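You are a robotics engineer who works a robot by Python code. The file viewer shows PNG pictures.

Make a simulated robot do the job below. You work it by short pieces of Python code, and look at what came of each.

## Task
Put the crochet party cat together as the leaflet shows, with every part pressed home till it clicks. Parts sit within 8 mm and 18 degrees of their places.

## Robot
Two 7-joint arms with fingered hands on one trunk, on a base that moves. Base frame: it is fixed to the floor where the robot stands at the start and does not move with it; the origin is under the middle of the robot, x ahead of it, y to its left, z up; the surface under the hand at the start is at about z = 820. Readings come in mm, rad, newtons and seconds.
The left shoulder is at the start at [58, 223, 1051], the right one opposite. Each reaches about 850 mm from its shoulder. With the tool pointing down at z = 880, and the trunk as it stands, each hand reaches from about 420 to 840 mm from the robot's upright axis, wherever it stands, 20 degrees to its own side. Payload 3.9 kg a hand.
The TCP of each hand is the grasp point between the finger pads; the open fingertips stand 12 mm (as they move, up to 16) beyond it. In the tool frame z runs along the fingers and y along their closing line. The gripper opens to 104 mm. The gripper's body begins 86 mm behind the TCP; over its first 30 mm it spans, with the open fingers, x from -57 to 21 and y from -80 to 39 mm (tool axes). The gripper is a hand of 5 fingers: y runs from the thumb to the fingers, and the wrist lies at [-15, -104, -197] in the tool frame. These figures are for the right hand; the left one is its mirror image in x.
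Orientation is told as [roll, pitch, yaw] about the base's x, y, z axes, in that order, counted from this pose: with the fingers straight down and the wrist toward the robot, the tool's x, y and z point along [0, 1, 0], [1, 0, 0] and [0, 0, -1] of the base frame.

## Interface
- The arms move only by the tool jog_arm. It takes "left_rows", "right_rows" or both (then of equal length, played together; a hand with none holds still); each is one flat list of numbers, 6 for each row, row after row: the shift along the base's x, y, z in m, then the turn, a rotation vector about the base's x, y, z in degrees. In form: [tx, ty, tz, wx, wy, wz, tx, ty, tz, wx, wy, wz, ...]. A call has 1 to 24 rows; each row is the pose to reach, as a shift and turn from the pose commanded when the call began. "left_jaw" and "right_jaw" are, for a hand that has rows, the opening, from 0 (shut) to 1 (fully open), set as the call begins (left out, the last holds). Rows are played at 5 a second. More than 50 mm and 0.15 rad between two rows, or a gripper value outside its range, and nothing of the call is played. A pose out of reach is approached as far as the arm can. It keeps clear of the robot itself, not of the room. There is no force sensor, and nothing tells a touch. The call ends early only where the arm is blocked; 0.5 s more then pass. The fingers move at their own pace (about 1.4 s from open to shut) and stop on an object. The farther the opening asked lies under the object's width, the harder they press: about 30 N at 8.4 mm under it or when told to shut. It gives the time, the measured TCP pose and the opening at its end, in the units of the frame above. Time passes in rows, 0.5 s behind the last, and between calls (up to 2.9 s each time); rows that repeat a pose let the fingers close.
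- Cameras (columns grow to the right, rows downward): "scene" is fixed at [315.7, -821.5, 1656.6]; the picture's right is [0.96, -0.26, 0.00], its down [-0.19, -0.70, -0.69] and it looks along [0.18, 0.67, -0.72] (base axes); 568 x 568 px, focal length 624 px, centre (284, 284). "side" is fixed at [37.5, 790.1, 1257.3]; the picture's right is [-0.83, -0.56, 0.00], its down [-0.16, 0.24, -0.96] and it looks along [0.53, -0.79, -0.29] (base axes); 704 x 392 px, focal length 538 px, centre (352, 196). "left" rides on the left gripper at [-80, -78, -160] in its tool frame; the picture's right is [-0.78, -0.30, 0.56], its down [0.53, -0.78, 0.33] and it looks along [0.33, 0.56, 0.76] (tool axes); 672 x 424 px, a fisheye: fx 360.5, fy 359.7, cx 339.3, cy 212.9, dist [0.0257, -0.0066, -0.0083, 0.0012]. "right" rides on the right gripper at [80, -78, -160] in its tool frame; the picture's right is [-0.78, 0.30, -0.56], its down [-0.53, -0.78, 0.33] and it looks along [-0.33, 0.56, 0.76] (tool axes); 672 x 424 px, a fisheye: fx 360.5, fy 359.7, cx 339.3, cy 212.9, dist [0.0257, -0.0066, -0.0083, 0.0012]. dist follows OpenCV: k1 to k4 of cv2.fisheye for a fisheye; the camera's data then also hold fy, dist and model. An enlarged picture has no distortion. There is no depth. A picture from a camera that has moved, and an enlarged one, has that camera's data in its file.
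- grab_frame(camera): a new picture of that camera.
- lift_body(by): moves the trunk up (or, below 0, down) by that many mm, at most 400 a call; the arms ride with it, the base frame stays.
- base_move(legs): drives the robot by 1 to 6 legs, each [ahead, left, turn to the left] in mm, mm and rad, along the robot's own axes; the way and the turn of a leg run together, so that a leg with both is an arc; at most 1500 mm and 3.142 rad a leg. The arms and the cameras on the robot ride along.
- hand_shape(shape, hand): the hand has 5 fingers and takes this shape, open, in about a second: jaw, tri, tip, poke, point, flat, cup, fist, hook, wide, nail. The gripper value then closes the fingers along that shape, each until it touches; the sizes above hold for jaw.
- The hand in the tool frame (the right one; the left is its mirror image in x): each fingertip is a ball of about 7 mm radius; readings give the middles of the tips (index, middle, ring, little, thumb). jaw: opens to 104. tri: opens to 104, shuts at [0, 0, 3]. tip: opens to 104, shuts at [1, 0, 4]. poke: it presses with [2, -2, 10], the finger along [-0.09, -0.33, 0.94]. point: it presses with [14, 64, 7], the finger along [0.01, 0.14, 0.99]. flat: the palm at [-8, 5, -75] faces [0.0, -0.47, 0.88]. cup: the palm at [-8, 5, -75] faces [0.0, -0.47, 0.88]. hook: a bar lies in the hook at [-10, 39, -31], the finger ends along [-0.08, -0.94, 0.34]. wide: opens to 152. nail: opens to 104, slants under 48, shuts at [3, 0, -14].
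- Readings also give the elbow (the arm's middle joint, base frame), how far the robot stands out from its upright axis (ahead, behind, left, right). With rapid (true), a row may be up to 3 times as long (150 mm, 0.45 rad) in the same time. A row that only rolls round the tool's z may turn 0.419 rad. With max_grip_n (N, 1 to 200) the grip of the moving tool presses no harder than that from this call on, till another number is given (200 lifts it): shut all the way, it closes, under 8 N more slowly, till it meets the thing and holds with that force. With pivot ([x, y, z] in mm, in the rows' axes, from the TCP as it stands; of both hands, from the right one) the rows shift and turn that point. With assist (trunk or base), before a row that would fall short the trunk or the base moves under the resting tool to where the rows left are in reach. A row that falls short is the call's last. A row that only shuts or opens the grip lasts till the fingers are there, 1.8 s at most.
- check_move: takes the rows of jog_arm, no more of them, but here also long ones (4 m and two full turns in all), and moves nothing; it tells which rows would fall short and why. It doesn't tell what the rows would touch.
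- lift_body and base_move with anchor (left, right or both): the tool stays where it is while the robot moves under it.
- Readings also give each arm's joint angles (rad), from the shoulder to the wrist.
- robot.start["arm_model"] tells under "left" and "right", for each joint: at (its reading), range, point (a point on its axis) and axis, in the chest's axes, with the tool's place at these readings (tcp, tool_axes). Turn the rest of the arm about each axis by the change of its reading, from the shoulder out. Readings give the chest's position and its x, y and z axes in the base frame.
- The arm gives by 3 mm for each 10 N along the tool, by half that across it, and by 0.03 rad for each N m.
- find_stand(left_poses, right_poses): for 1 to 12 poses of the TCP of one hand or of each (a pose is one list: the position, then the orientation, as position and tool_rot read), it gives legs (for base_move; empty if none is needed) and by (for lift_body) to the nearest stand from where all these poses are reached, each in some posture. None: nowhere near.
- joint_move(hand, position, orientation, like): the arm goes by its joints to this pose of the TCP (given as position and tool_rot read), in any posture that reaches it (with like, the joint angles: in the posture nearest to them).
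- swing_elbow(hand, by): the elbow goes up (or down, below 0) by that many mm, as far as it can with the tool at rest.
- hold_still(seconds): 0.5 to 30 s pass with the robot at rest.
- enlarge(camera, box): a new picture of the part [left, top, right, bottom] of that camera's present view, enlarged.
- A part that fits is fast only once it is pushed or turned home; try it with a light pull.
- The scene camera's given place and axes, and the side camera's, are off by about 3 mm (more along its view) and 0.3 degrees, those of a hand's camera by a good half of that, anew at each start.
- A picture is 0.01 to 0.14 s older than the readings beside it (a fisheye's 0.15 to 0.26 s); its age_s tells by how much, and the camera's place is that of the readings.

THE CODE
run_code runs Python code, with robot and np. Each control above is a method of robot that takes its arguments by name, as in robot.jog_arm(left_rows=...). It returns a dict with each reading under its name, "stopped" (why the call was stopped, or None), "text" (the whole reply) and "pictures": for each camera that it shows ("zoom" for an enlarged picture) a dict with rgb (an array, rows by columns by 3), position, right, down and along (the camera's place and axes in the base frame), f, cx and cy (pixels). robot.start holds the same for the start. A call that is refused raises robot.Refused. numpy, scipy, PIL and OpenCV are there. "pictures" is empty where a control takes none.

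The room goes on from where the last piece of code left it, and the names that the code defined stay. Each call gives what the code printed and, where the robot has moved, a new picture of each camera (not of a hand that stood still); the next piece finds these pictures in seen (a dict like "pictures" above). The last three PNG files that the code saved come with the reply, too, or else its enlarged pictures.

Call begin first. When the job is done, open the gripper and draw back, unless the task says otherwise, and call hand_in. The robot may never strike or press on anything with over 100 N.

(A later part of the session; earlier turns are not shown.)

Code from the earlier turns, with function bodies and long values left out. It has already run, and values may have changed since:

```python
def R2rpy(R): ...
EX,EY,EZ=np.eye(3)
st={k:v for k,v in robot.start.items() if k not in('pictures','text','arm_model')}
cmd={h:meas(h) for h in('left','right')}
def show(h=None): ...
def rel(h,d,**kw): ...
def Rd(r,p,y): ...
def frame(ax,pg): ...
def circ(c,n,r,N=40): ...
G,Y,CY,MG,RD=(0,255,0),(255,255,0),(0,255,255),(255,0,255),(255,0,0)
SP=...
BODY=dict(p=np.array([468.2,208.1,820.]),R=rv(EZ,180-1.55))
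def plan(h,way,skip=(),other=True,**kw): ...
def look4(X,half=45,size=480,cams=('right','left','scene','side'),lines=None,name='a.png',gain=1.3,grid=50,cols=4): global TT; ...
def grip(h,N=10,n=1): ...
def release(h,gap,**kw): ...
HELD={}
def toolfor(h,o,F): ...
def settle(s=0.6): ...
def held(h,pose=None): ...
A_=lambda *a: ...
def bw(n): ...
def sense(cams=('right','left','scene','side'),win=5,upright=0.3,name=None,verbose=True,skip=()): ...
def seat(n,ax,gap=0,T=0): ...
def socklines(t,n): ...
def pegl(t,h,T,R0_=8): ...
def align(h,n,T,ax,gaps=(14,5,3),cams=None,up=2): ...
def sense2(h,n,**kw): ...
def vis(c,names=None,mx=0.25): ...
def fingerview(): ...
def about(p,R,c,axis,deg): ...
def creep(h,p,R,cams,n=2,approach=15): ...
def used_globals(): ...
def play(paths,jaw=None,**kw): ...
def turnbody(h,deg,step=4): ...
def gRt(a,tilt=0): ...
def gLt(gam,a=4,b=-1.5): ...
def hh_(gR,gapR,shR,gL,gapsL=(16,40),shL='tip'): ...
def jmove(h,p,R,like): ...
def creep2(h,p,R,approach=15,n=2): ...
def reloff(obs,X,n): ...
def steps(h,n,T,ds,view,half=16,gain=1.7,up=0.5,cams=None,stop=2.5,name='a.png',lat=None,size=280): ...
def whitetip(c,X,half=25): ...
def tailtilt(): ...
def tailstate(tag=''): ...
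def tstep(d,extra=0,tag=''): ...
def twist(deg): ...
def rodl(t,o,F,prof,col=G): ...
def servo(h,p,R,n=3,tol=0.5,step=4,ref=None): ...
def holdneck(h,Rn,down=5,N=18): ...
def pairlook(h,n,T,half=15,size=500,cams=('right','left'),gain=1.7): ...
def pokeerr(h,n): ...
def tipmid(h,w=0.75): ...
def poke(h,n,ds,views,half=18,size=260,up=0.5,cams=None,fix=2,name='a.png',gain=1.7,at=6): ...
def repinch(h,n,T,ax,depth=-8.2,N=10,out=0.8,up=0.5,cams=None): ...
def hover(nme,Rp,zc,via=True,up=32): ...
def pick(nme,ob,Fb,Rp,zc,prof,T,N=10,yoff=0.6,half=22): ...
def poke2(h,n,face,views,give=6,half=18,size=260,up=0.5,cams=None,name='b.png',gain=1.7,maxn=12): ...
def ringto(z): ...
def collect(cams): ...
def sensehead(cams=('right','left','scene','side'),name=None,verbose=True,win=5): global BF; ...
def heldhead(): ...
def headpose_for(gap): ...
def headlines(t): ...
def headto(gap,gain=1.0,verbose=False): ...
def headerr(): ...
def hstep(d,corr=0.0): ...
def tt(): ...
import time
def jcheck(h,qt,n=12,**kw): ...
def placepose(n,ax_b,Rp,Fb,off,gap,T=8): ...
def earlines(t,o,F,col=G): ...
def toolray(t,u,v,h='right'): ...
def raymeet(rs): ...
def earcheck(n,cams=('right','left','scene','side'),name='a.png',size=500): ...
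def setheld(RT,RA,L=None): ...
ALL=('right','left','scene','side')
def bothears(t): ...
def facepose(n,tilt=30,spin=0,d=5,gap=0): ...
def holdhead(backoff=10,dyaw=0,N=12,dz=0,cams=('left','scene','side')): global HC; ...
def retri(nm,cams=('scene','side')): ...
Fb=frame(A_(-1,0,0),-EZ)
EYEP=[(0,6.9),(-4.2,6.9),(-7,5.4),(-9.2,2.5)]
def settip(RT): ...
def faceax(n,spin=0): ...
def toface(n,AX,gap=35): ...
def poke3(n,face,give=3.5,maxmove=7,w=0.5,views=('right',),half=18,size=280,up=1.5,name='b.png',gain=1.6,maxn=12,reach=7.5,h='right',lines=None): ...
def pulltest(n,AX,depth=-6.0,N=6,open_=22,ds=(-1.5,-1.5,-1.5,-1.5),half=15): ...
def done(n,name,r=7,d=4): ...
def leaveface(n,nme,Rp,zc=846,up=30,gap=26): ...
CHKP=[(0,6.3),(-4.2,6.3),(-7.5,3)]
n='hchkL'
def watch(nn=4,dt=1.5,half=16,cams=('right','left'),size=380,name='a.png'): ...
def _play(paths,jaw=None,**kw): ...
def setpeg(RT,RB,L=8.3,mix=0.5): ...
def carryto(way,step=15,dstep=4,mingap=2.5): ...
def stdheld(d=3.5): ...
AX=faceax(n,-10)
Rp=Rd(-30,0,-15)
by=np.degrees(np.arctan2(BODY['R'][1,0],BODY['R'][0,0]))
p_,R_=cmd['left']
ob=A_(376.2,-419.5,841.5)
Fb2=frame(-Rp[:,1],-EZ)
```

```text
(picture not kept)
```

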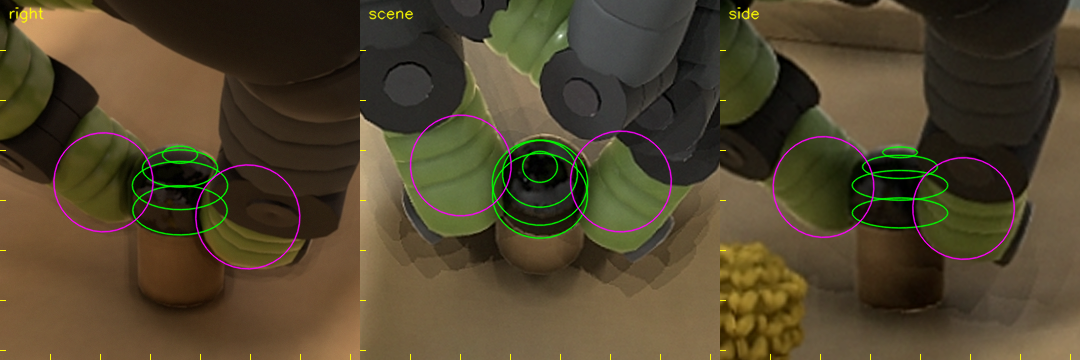

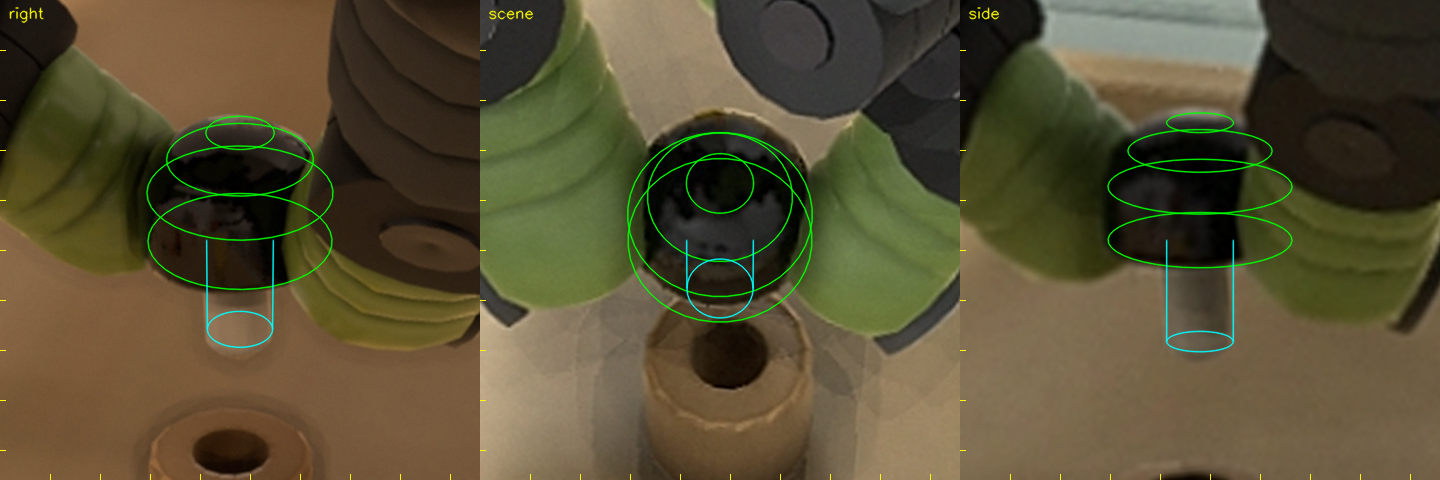

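```python
def toface2(n,AX,gap=30,T=8,depth=-6):
    p,R=toolfor('right',*seat(n,BODY['R']@AX,gap,T));nn=bw(n)[1];print(p,np.degrees(R2rpy(R)))
    c0,Ra=cmd['right'];yw=np.degrees(R2rpy(R))[2]
    way=[(c0+[12,0,36],Ra)]+([([450,-230,925],Rd(-10,0,-5))] if c0[1]<-260 else [])+[([465,-40,940],Rd(20,0,yw*0.4)),(p+nn*45,R),(p,R)]
    p2,R2=toolfor('right',*seat(n,BODY['R']@AX,depth,T));plan('right',way+[(p2,R2)]);return way
n='heyeR';AX=faceax(n,0);way=toface2(n,AX)
carryto(way);settle();sense(upright=1.0);show('right')
o2,F2=held('right');look4(o2,half=16,size=500,gain=1.6,cams=ALL,lines=lambda t:pegl(t,'right',8,8))
```

```text
[465.23 142.53 969.01] [52.51  0.43 -2.04]
right [ 389.9  -418.2   903.01] ik True mg 0.23 [(35.3, 'hat', 'f0'), (47.3, 'tray', 't0'), (47.5, 'rim', 't4'), (53.3, 'table', 't0')]
right [ 450. -230.  925.] ik True mg 0.23 [(47.0, 'pom', 't4'), (47.4, 'hat', 'f0'), (57.4, 'chk2', 't0'), (57.8, 'muz', 't0')]
right [465. -40. 940.] ik True mg 0.31 [(58.1, 'muz', 't0'), (78.4, 'nose', 't4'), (88.2, 'rim', 't4'), (89.2, 'tray', 't0')]
right [464.    97.94 974.93] ik True mg 0.41 [(77.5, 'cat_head', 't0'), (88.2, 'cat_eyeL', 't0'), (92.7, 'cat_earR', 't4'), (94.3, 'rim', 't4')]
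right [465.23 142.53 969.01] ik True mg 0.52 [(33.0, 'cat_head', 't0'), (46.1, 'cat_eyeL', 't0'), (50.4, 'cat_earR', 't4'), (64.1, 'cat_ring', 't0')]
right [466.22 178.2  964.27] ik True mg 0.61 [(-1.7, 'cat_head', 't4'), (15.5, 'cat_eyeL', 'f0'), (21.5, 'cat_earR', 't4'), (34.8, 'OTHER', 't4')]
every row is in reach
8.5 [1.6, 11.0, 4.0] [1.0, -12.9, 2.4]
8.4 [1.6, 11.0, 4.0] [1.0, -12.9, 2.4]
8.4 [1.6, 11.0, 4.0] [1.0, -12.9, 2.4]
8.4 [1.6, 11.0, 4.0] [1.0, -12.9, 2.4]
8.4 [1.6, 11.0, 4.0] [1.0, -12.9, 2.4]
seen right:headtop right:heyeR right:hchkR left:headtop scene:headtop side:headtop +2 static
body [472.58 223.   820.41] rpy [ -0.08   0.46 -67.76] moved [ 1.41  0.91  0.06  0.13 -0.27 -0.61] {'right': [0.61, -1.15, 0.3], 'left': [-0.58, 2.09, -1.74]}
right p [463.5 142.9 968.6] err [-1.73  0.37 -0.41] rerr [0.37 0.02 0.09] gap 8.4 q [ 1.39  0.37 -1.5   1.95  0.48 -0.94  2.2 ]
at 1737 s; pictures: scene, right, side, z.png, a.png
```

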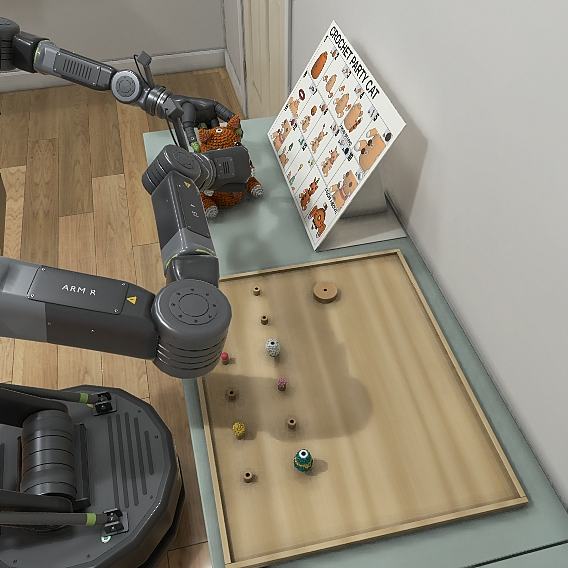

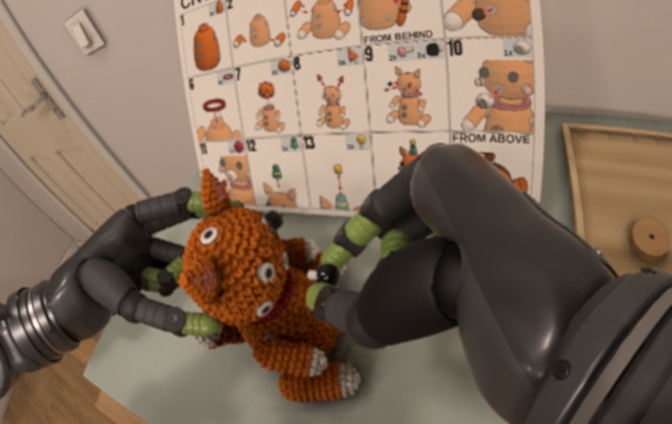

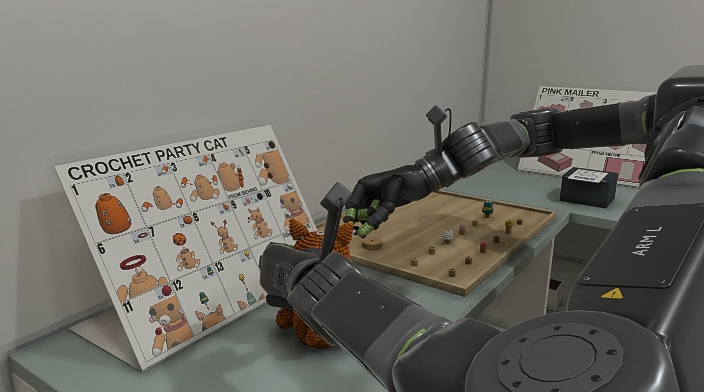

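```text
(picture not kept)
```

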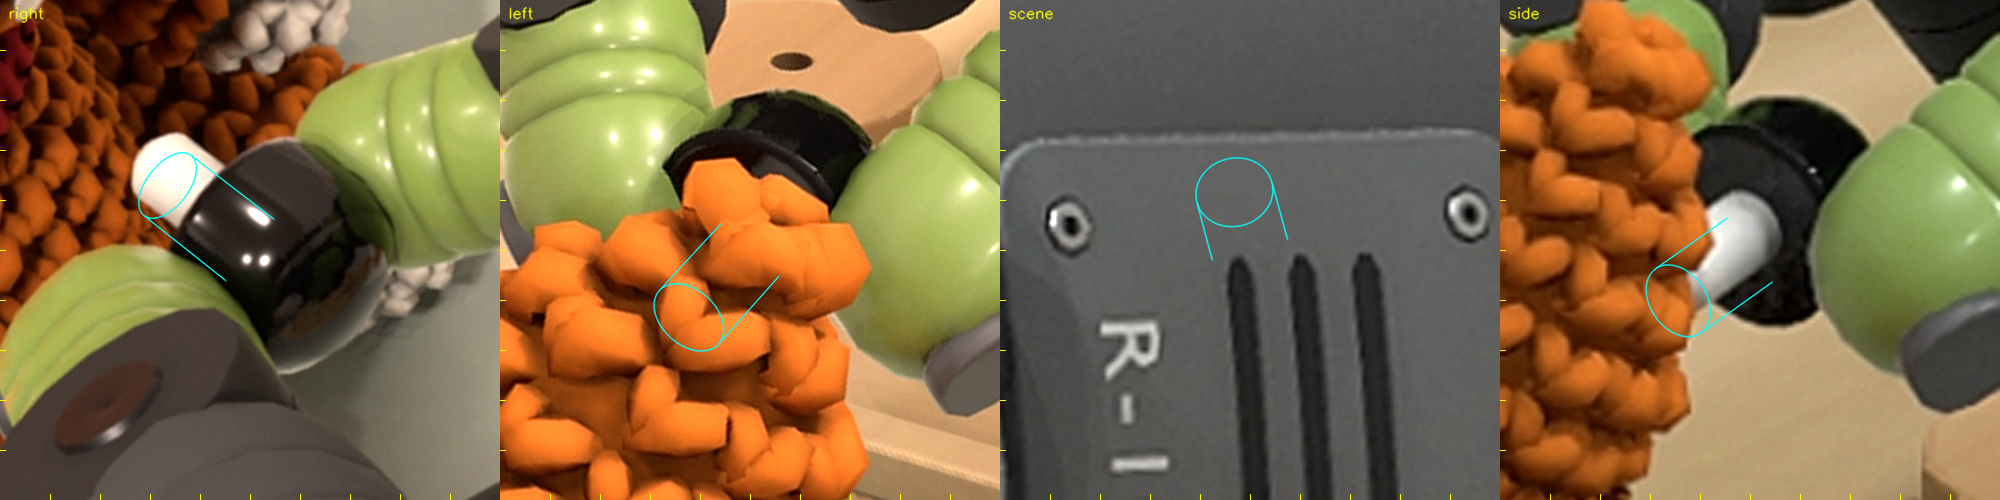

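```python
bT,e=raymeet([toolray(TT['right'],243,230),toolray(TT['side'],240,233)]);ho,hF=HELD['right'];print(bT,ho,e)
HELD['right']=(bT+0.3*hF[:,1],hF)
align('right',n,8,AX,gaps=(15,6,2.5),cams=ALL,up=1.5)
pairlook('right',n,8,half=13,size=600,cams=('right','scene'),gain=1.5);print(st['right_fingertips'])
```

```text
[ 3.09 -0.79  6.29] [ 1.54 -0.93  6.46] [0.06 0.06]
gap 14.59 lateral [-2.35  0.05 -0.06] angle 0.7 ax in body [-0.42 -0.91 -0.01]
gap 6.85 lateral [-0.34  0.04  0.26] angle 0.5 ax in body [-0.42 -0.91 -0.  ]
gap 2.87 lateral [0.51 0.03 0.36] angle 0.7 ax in body [-0.4  -0.91  0.01]
[[0.8, 10.6, 4.1], [-8.3, -1.4, -58.2], [-24.7, -4.7, -64.4], [-37.2, -5.9, -70.0], [0.6, -12.0, 3.6]]
at 1741 s; pictures: scene, right, side, z.png, a.png
```

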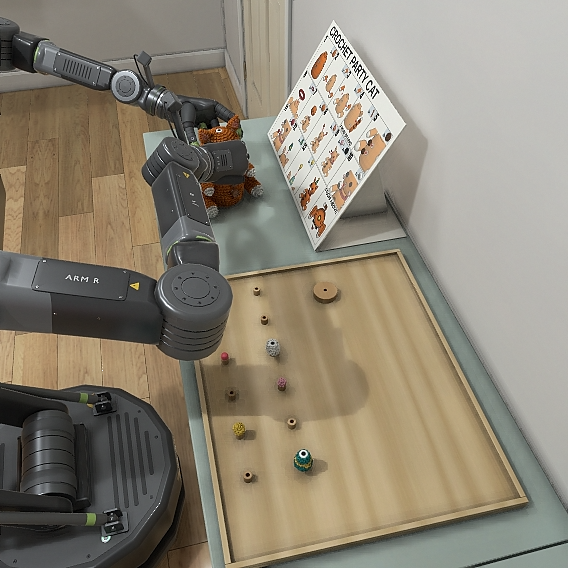

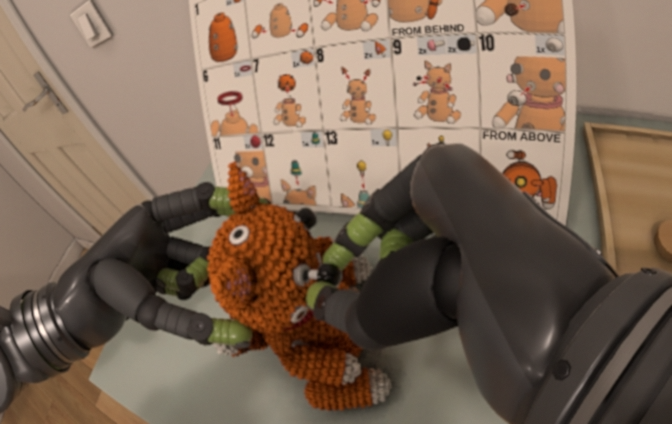

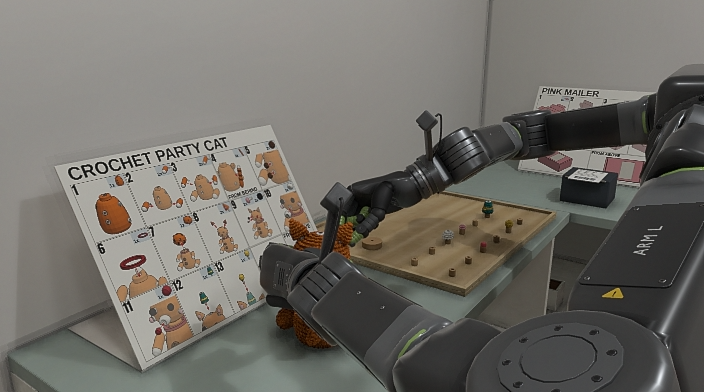

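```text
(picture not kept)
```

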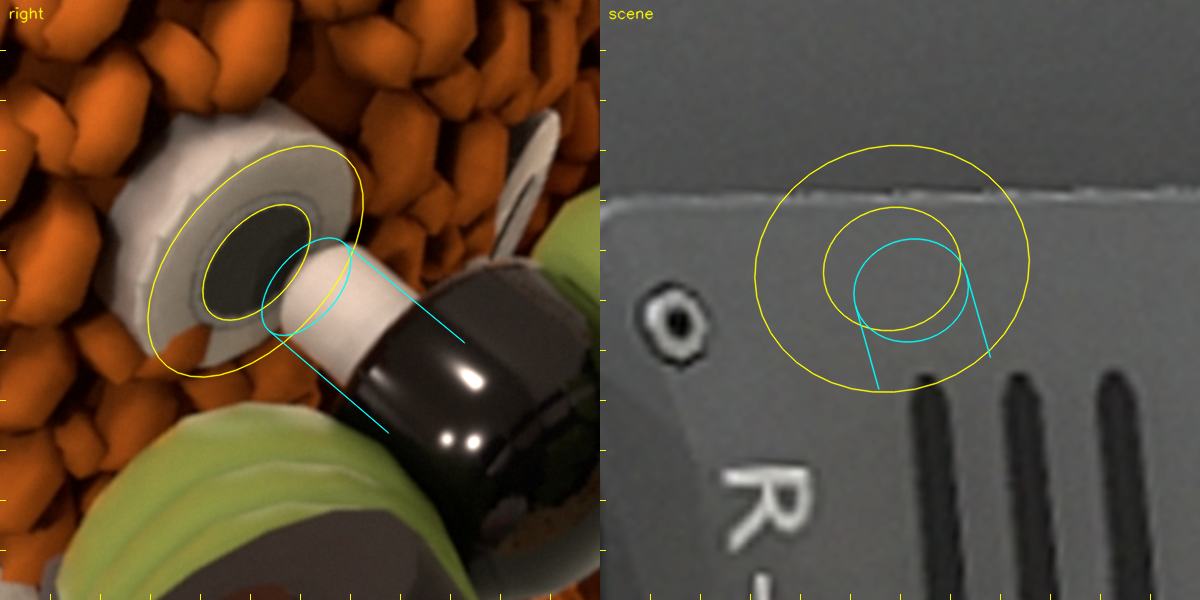

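```python
steps('right',n,8,[2,1.5,1.5,1.5,1.5,1.5,1.5],('right',),half=15,cams=ALL,up=1.5,lat=A_(-0.5,0,-0.1),gain=1.6,size=280,stop=2.2);print(st['right_fingertips'],st['left_fingertips'])
```

```text
cmd 0.9 gap 0.89 socket moved -0.27 hand lag 0.30 grip 9.5
cmd -0.6 gap -0.99 socket moved 0.13 hand lag -0.49 grip 9.8
cmd -2.1 gap -1.70 socket moved 0.01 hand lag 0.42 grip 8.9
cmd -3.6 gap -3.26 socket moved 0.08 hand lag 0.29 grip 10.9
cmd -5.1 gap -5.50 socket moved 0.04 hand lag -0.40 grip 10.9
cmd -6.6 gap -5.63 socket moved 0.80 hand lag 0.21 grip 10.9
cmd -8.1 gap -5.38 socket moved 1.21 hand lag 1.55 grip 10.8
[[0.8, 11.2, 4.1], [-9.8, -3.2, -58.4], [-25.1, -4.7, -65.3], [-37.0, -6.1, -69.8], [0.2, -12.0, 3.5]] [[-9.5, 40.2, 4.4], [8.4, 38.9, 3.5], [25.3, -4.0, -64.7], [37.4, -5.9, -70.3], [0.4, -48.8, 3.9]]
at 1750 s; pictures: scene, right, side, z.png, a.png
```

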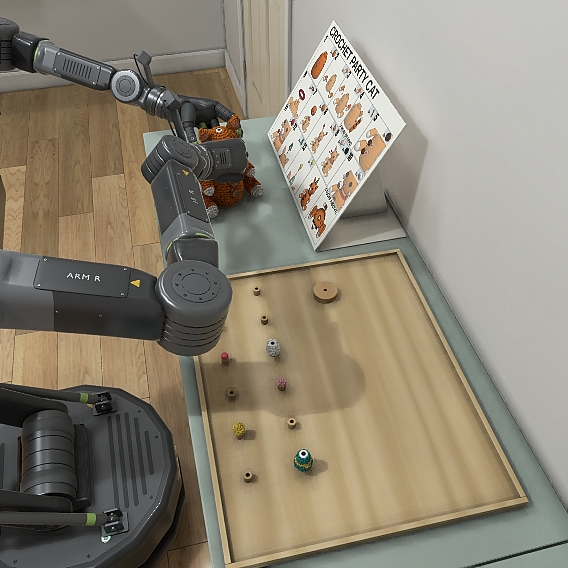

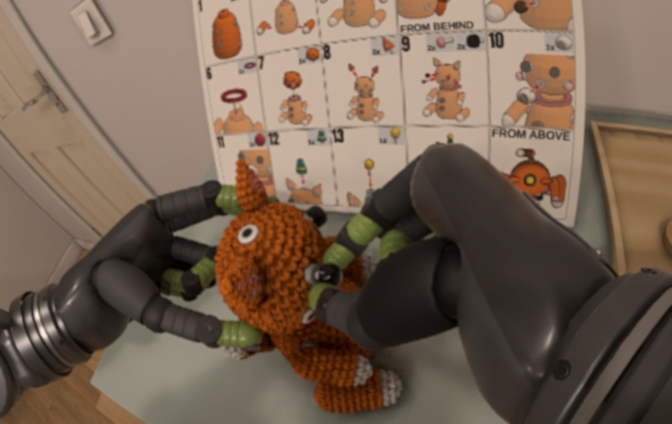

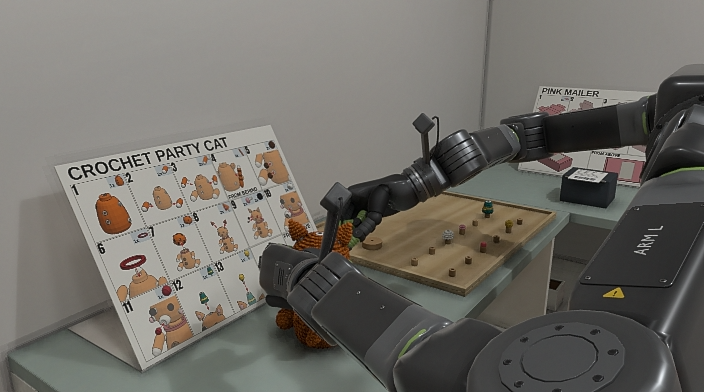

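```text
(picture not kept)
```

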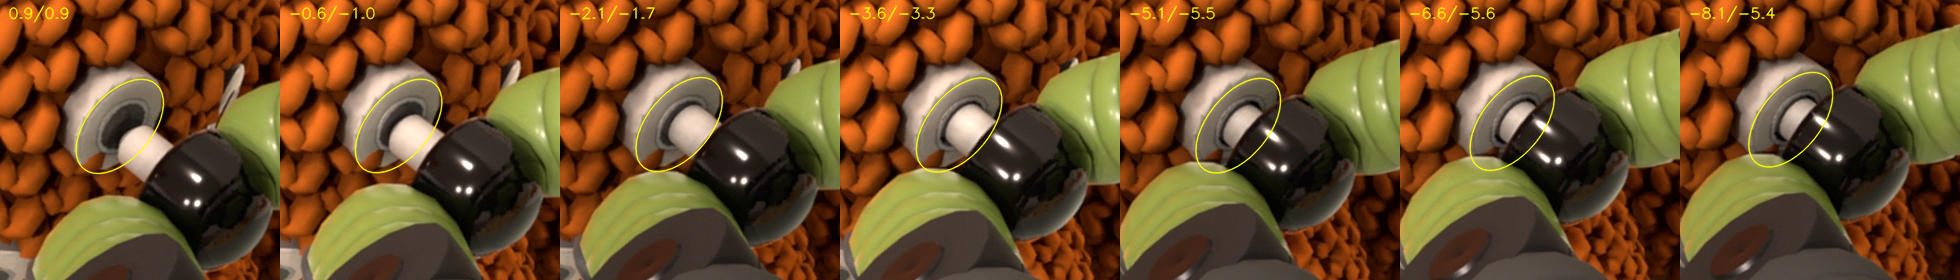

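```python
def depthlook(n,prof,ds=(-3,-4,-5),half=13):
    def L(t):
        o=[]
        for d,c in zip(ds,(G,CY,MG)):
            o2,F2=seat(n,BODY['R']@AX,d,8.66);o+=rodl(t,o2,F2,prof[:1],c)
        return o+socklines(t,n)[:1]
    look4(bw(n)[0]+bw(n)[1]*4,half=half,size=700,gain=1.6,cams=('right','side'),lines=L)
depthlook(n,EYEP)
```

```text
at 1750 s; pictures: a.png
```

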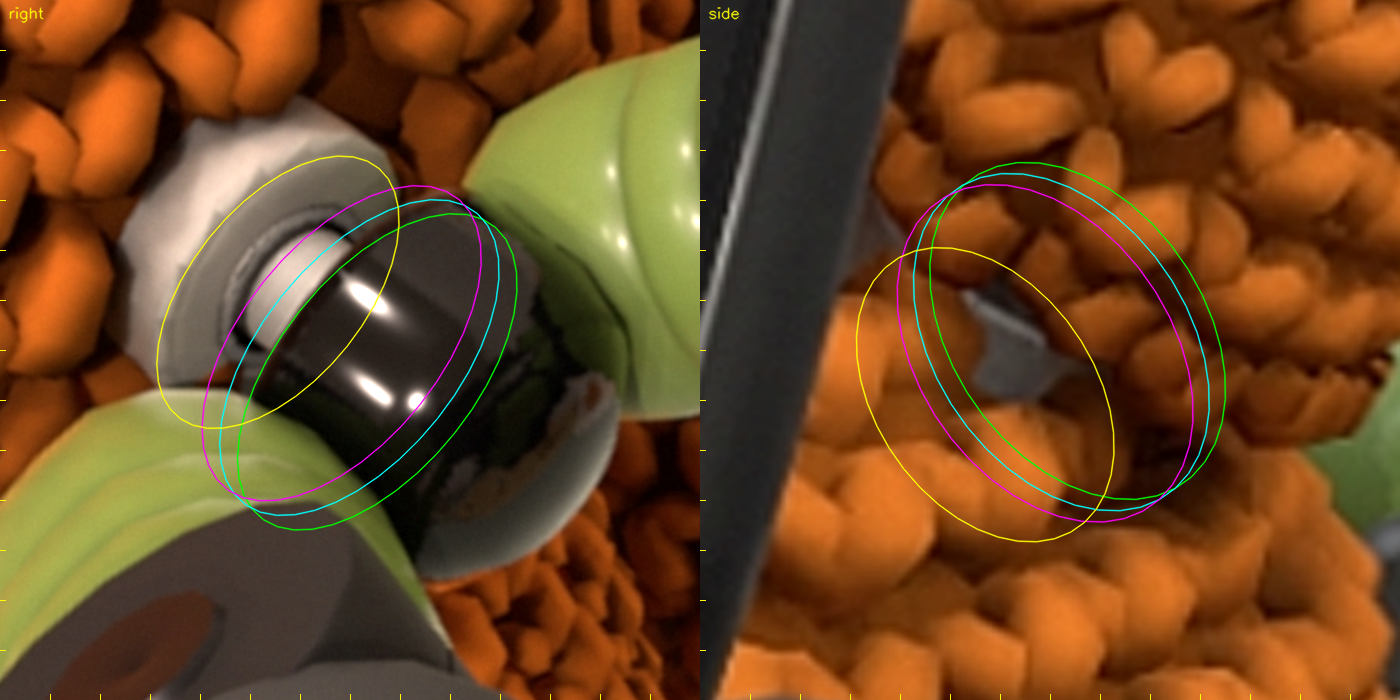

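```python
nn=bw(n)[1];rel('right',nn*1.8,step=1);settle();release('right',18);settle();sense(upright=1.5,skip=(n,),verbose=False)
depthlook(n,EYEP)
```

```text
at 1753 s; pictures: scene, right, side, z.png, a.png
```

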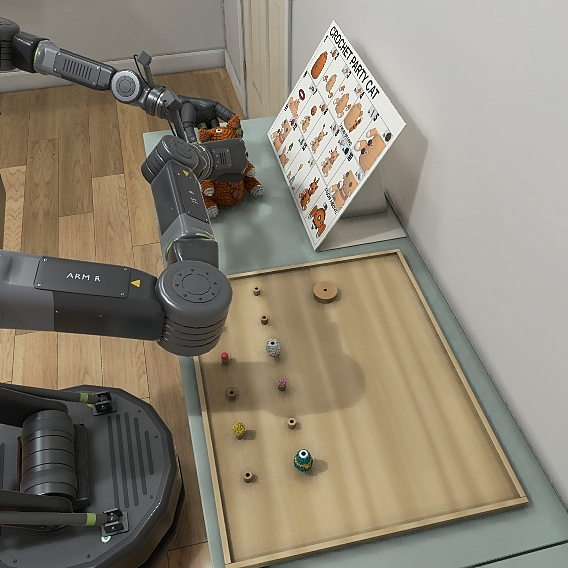

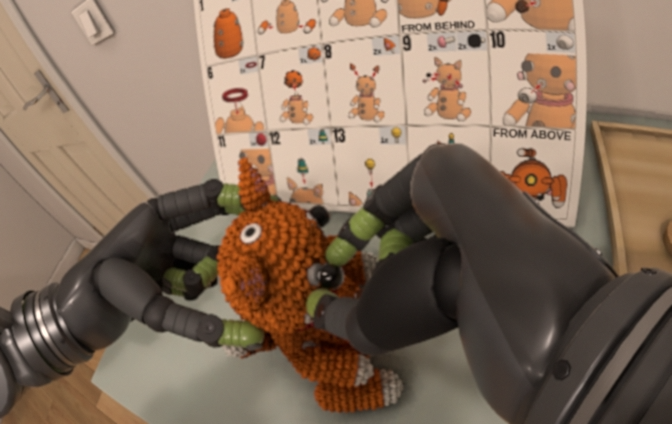

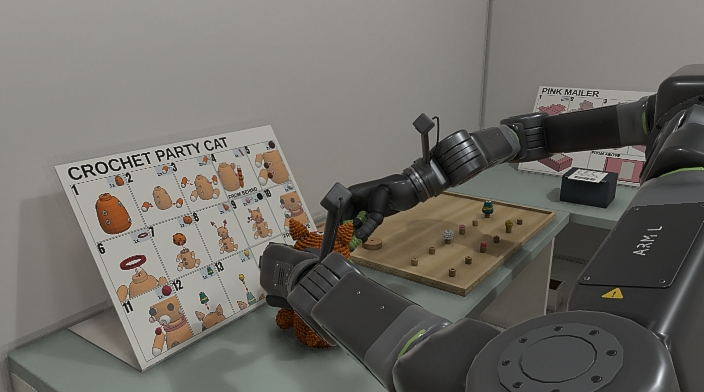

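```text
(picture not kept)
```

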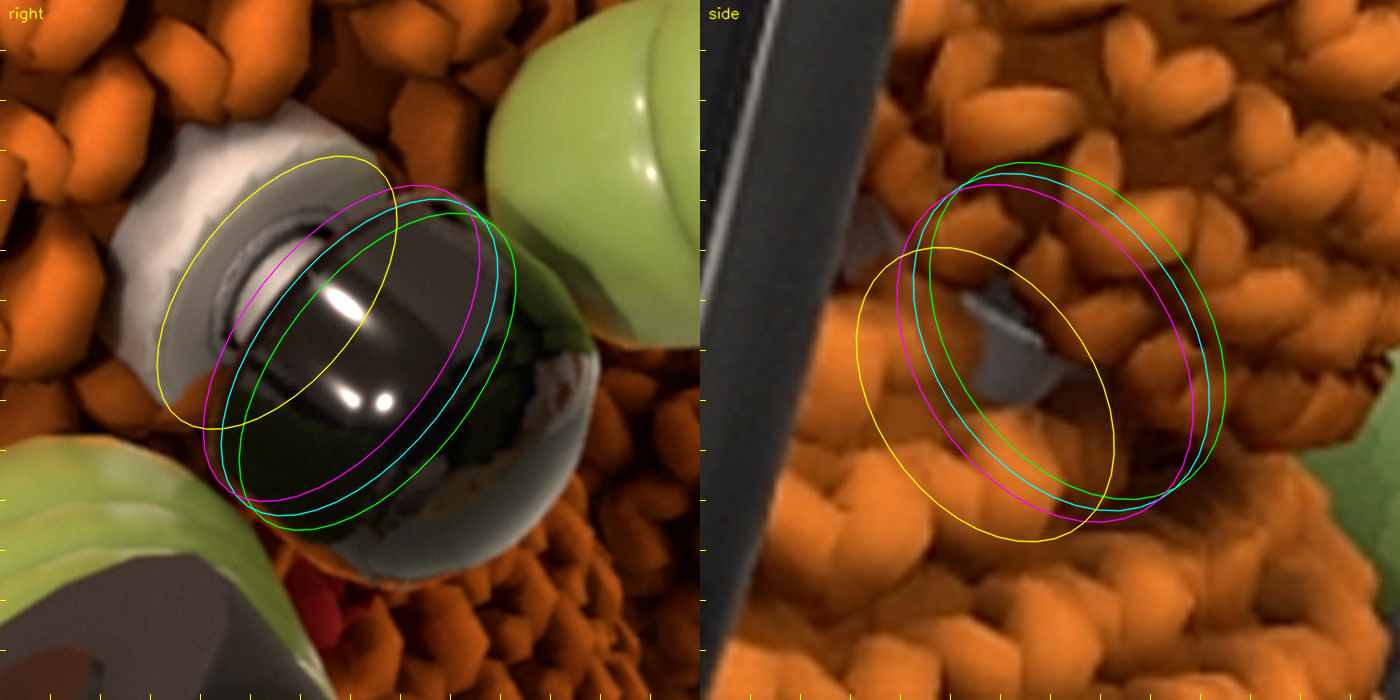

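```python
release('right',22);rel('right',nn*21,step=5);grip('right',8);settle();sense(upright=1.5,skip=(n,),verbose=False);pokeerr('right',n)
poke3(n,13,maxn=14)
stdheld(3.0);pulltest(n,AX,depth=-6.0,N=6,open_=21,ds=(-1.5,-1.5,-1.5,-1.2))
```

```text
right gap 0.2 [[2.4, 3.1, 4.3], [-9.5, -3.7, -52.8], [-24.4, -7.0, -60.6], [-35.9, -7.0, -66.4], [-0.2, -7.5, 3.1]]
tips 24.7 out, lateral [ 3.88 -0.24 -0.57]
tips out 22.5 lat 0.9 give 0.2 socket moved 0.0 left hand 0.0
tips out 20.7 lat 1.5 give 0.7 socket moved -0.2 left hand -0.1
tips out 18.9 lat 1.0 give 1.1 socket moved -0.5 left hand -0.1
tips out 16.9 lat 0.8 give 1.0 socket moved -0.3 left hand -0.1
tips out 16.3 lat 0.4 give 1.7 socket moved 0.3 left hand 0.6
tips out 15.4 lat 1.0 give 2.2 socket moved 1.3 left hand 0.7
tips out 15.2 lat 1.3 give 3.6 socket moved 1.7 left hand 0.9
final err [-0.28  0.05 -0.08]
right gap 5.3 [[1.1, 11.1, 5.4], [-7.4, -4.6, -54.7], [-25.5, -6.7, -62.5], [-35.9, -7.6, -66.8], [-0.7, -13.3, 3.2]]
right gap 5.4 [[0.5, 9.8, 5.1], [-7.1, -3.6, -57.9], [-25.8, -5.5, -64.6], [-37.3, -4.4, -70.4], [-0.7, -13.3, 3.2]]
cmd -4.9 gap -4.88 socket moved 0.05 hand lag -0.05 grip 5.4
cmd -3.4 gap -3.78 socket moved -0.42 hand lag 0.01 grip 3.9
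cmd -1.9 gap -4.47 socket moved -1.06 hand lag -1.54 grip 3.2
cmd -0.4 gap -4.50 socket moved -1.77 hand lag -2.35 grip 4.1
cmd 0.8 gap -3.45 socket moved -1.98 hand lag -2.30 grip 4.1
at 1821 s; pictures: scene, right, side, b.png, z.png, a.png
```

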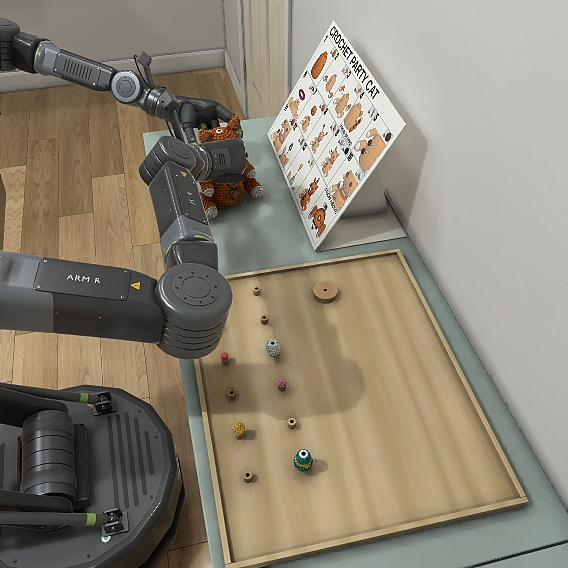

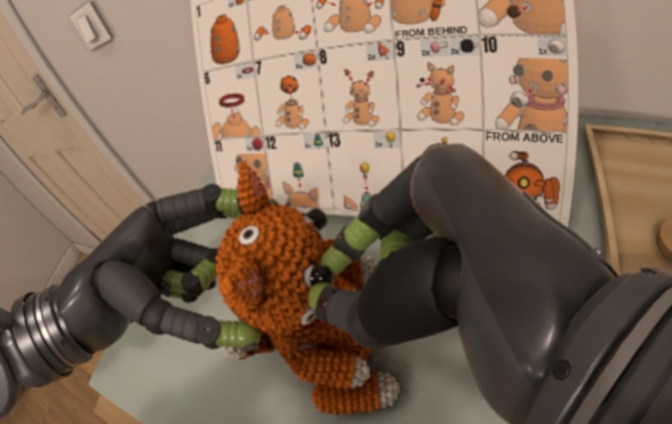

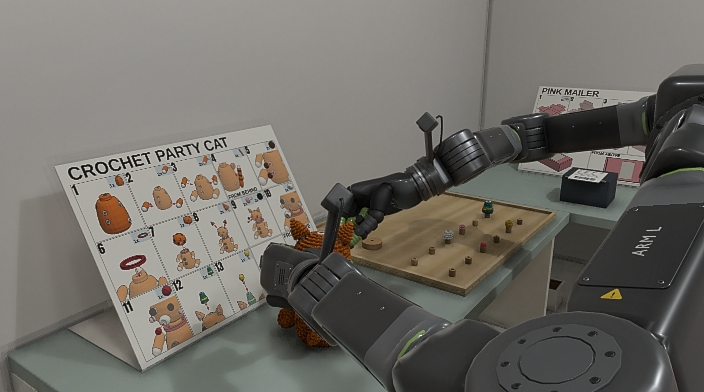

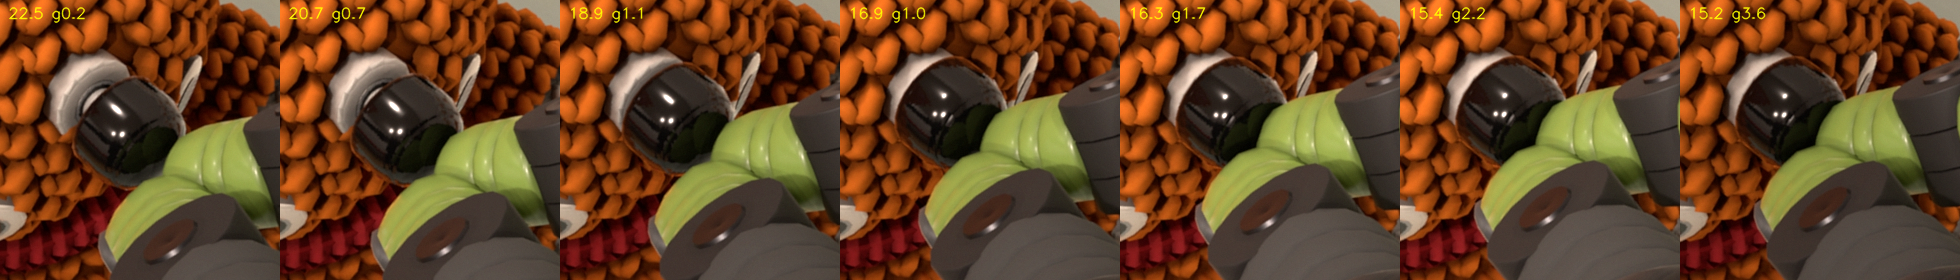

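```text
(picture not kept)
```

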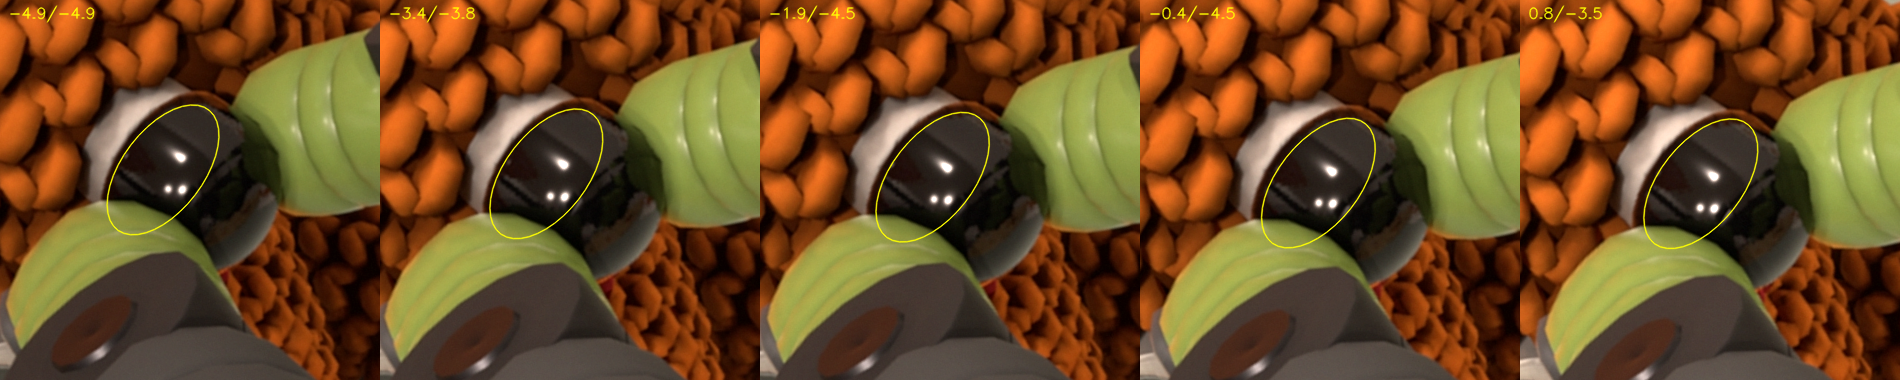

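```python
rel('right',-bw(n)[1]*3.5,step=2);done(n,'eyeR');Rp=Rd(-30,0,0)
SP['chk2']=SP['chk2']+[-0.8,-0.3,0]
leaveface(n,'chk2',Rp)
ob=A_(*SP['chk2'][:2],841.2)
look4(ob+[0,0,3],half=14,size=500,cams=('right','scene','side'),gain=1.6,lines=lambda t:[(circ(ob,EZ,6.35),G),(circ(A_(*ob[:2],829),EZ,6.35),CY)]);print(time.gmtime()[3:5])
```

```text
right [463.11 108.28 984.18] ik True mg 0.49 [(25.8, 'cat_eyeR', 't0'), (33.4, 'cat_head', 't4'), (41.4, 'cat_eyeL', 't0'), (45.2, 'cat_earR', 't4')]
right [ 479.04 -100.    985.  ] ik True mg 0.43 [(82.9, 'cat_eyeR', 't4'), (92.6, 'cat_head', 't4'), (99.9, 'cat_eyeL', 't0'), (103.4, 'cat_earR', 't4')]
right [ 462.72 -281.16  939.2 ] ik True mg 0.35 [(77.8, 'chk2', 't0'), (86.6, 'muz', 't0'), (102.5, 'tray', 't0'), (106.3, 'nose', 't4')]
right [ 462.72 -281.16  879.2 ] ik True mg 0.36 [(21.1, 'chk2', 't0'), (42.5, 'tray', 't0'), (48.5, 'table', 't0'), (57.1, 'muz', 'f0')]
every row is in reach
refine right ['muz', 'hat'] dx [-0.28 -0.28  1.05 -0.8   0.05 -0.27] res [0.01 0.06]
(10, 1)
at 1830 s; pictures: scene, right, side, a.png
```

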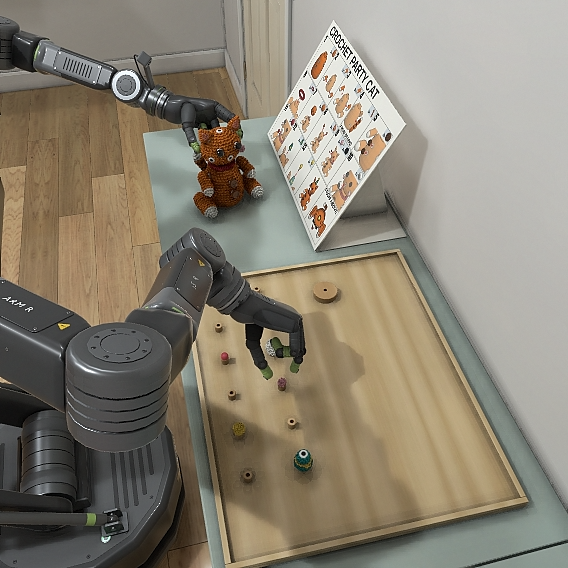

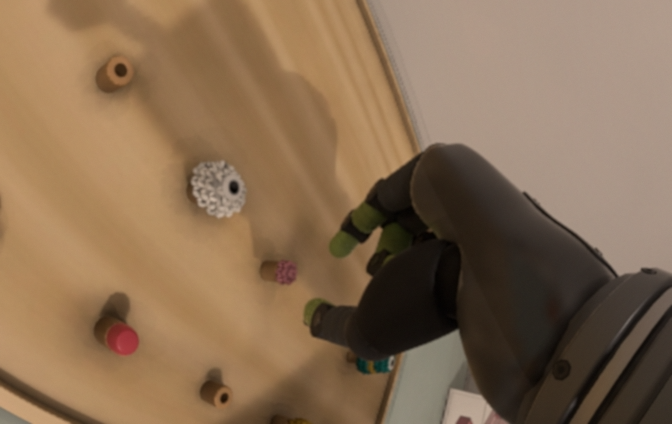

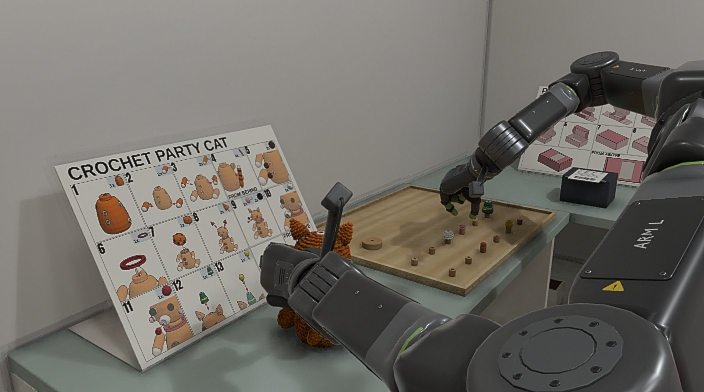

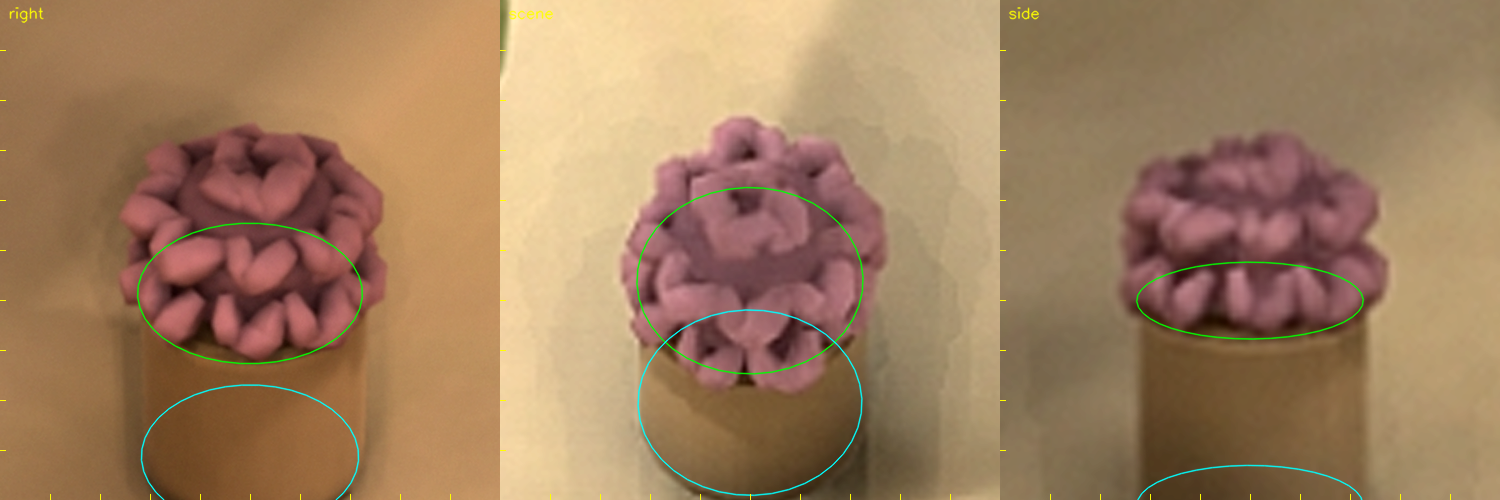

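```python
ob=A_(462.7,-283.6,841.2)
pick('chk2',ob,Fb,Rp,844.4,CHKP,8,N=5,yoff=1.0,half=18);E4=dict(TT)
watch(3,1.5,cams=('right',),name='c.png')
```

```text
final err [ 0.22 -0.13 -0.22]
right gap 10.3 [[0.7, 11.3, 4.6], [-8.6, -4.2, -54.3], [-25.1, -7.1, -61.7], [-37.4, -7.1, -67.5], [-0.6, -12.1, 3.8]]
right gap 8.8 [[1.4, 13.1, 3.9], [-8.3, -2.8, -56.6], [-25.2, -5.7, -63.0], [-35.9, -6.1, -69.3], [-0.6, -12.1, 3.8]]
8.8 [[1.4, 13.1, 3.9], [-8.3, -2.8, -56.6], [-25.2, -5.7, -63.0], [-35.9, -6.1, -69.3], [-0.6, -12.1, 3.8]]
1841.8 8.8 [1.4, 13.1, 3.9] [-0.6, -12.1, 3.8]
1843.3 8.8 [1.4, 13.1, 3.9] [-0.6, -12.1, 3.8]
1844.8 8.8 [1.4, 13.1, 3.9] [-0.6, -12.1, 3.8]
at 1845 s; pictures: scene, right, side, b.png, a.png, c.png
```

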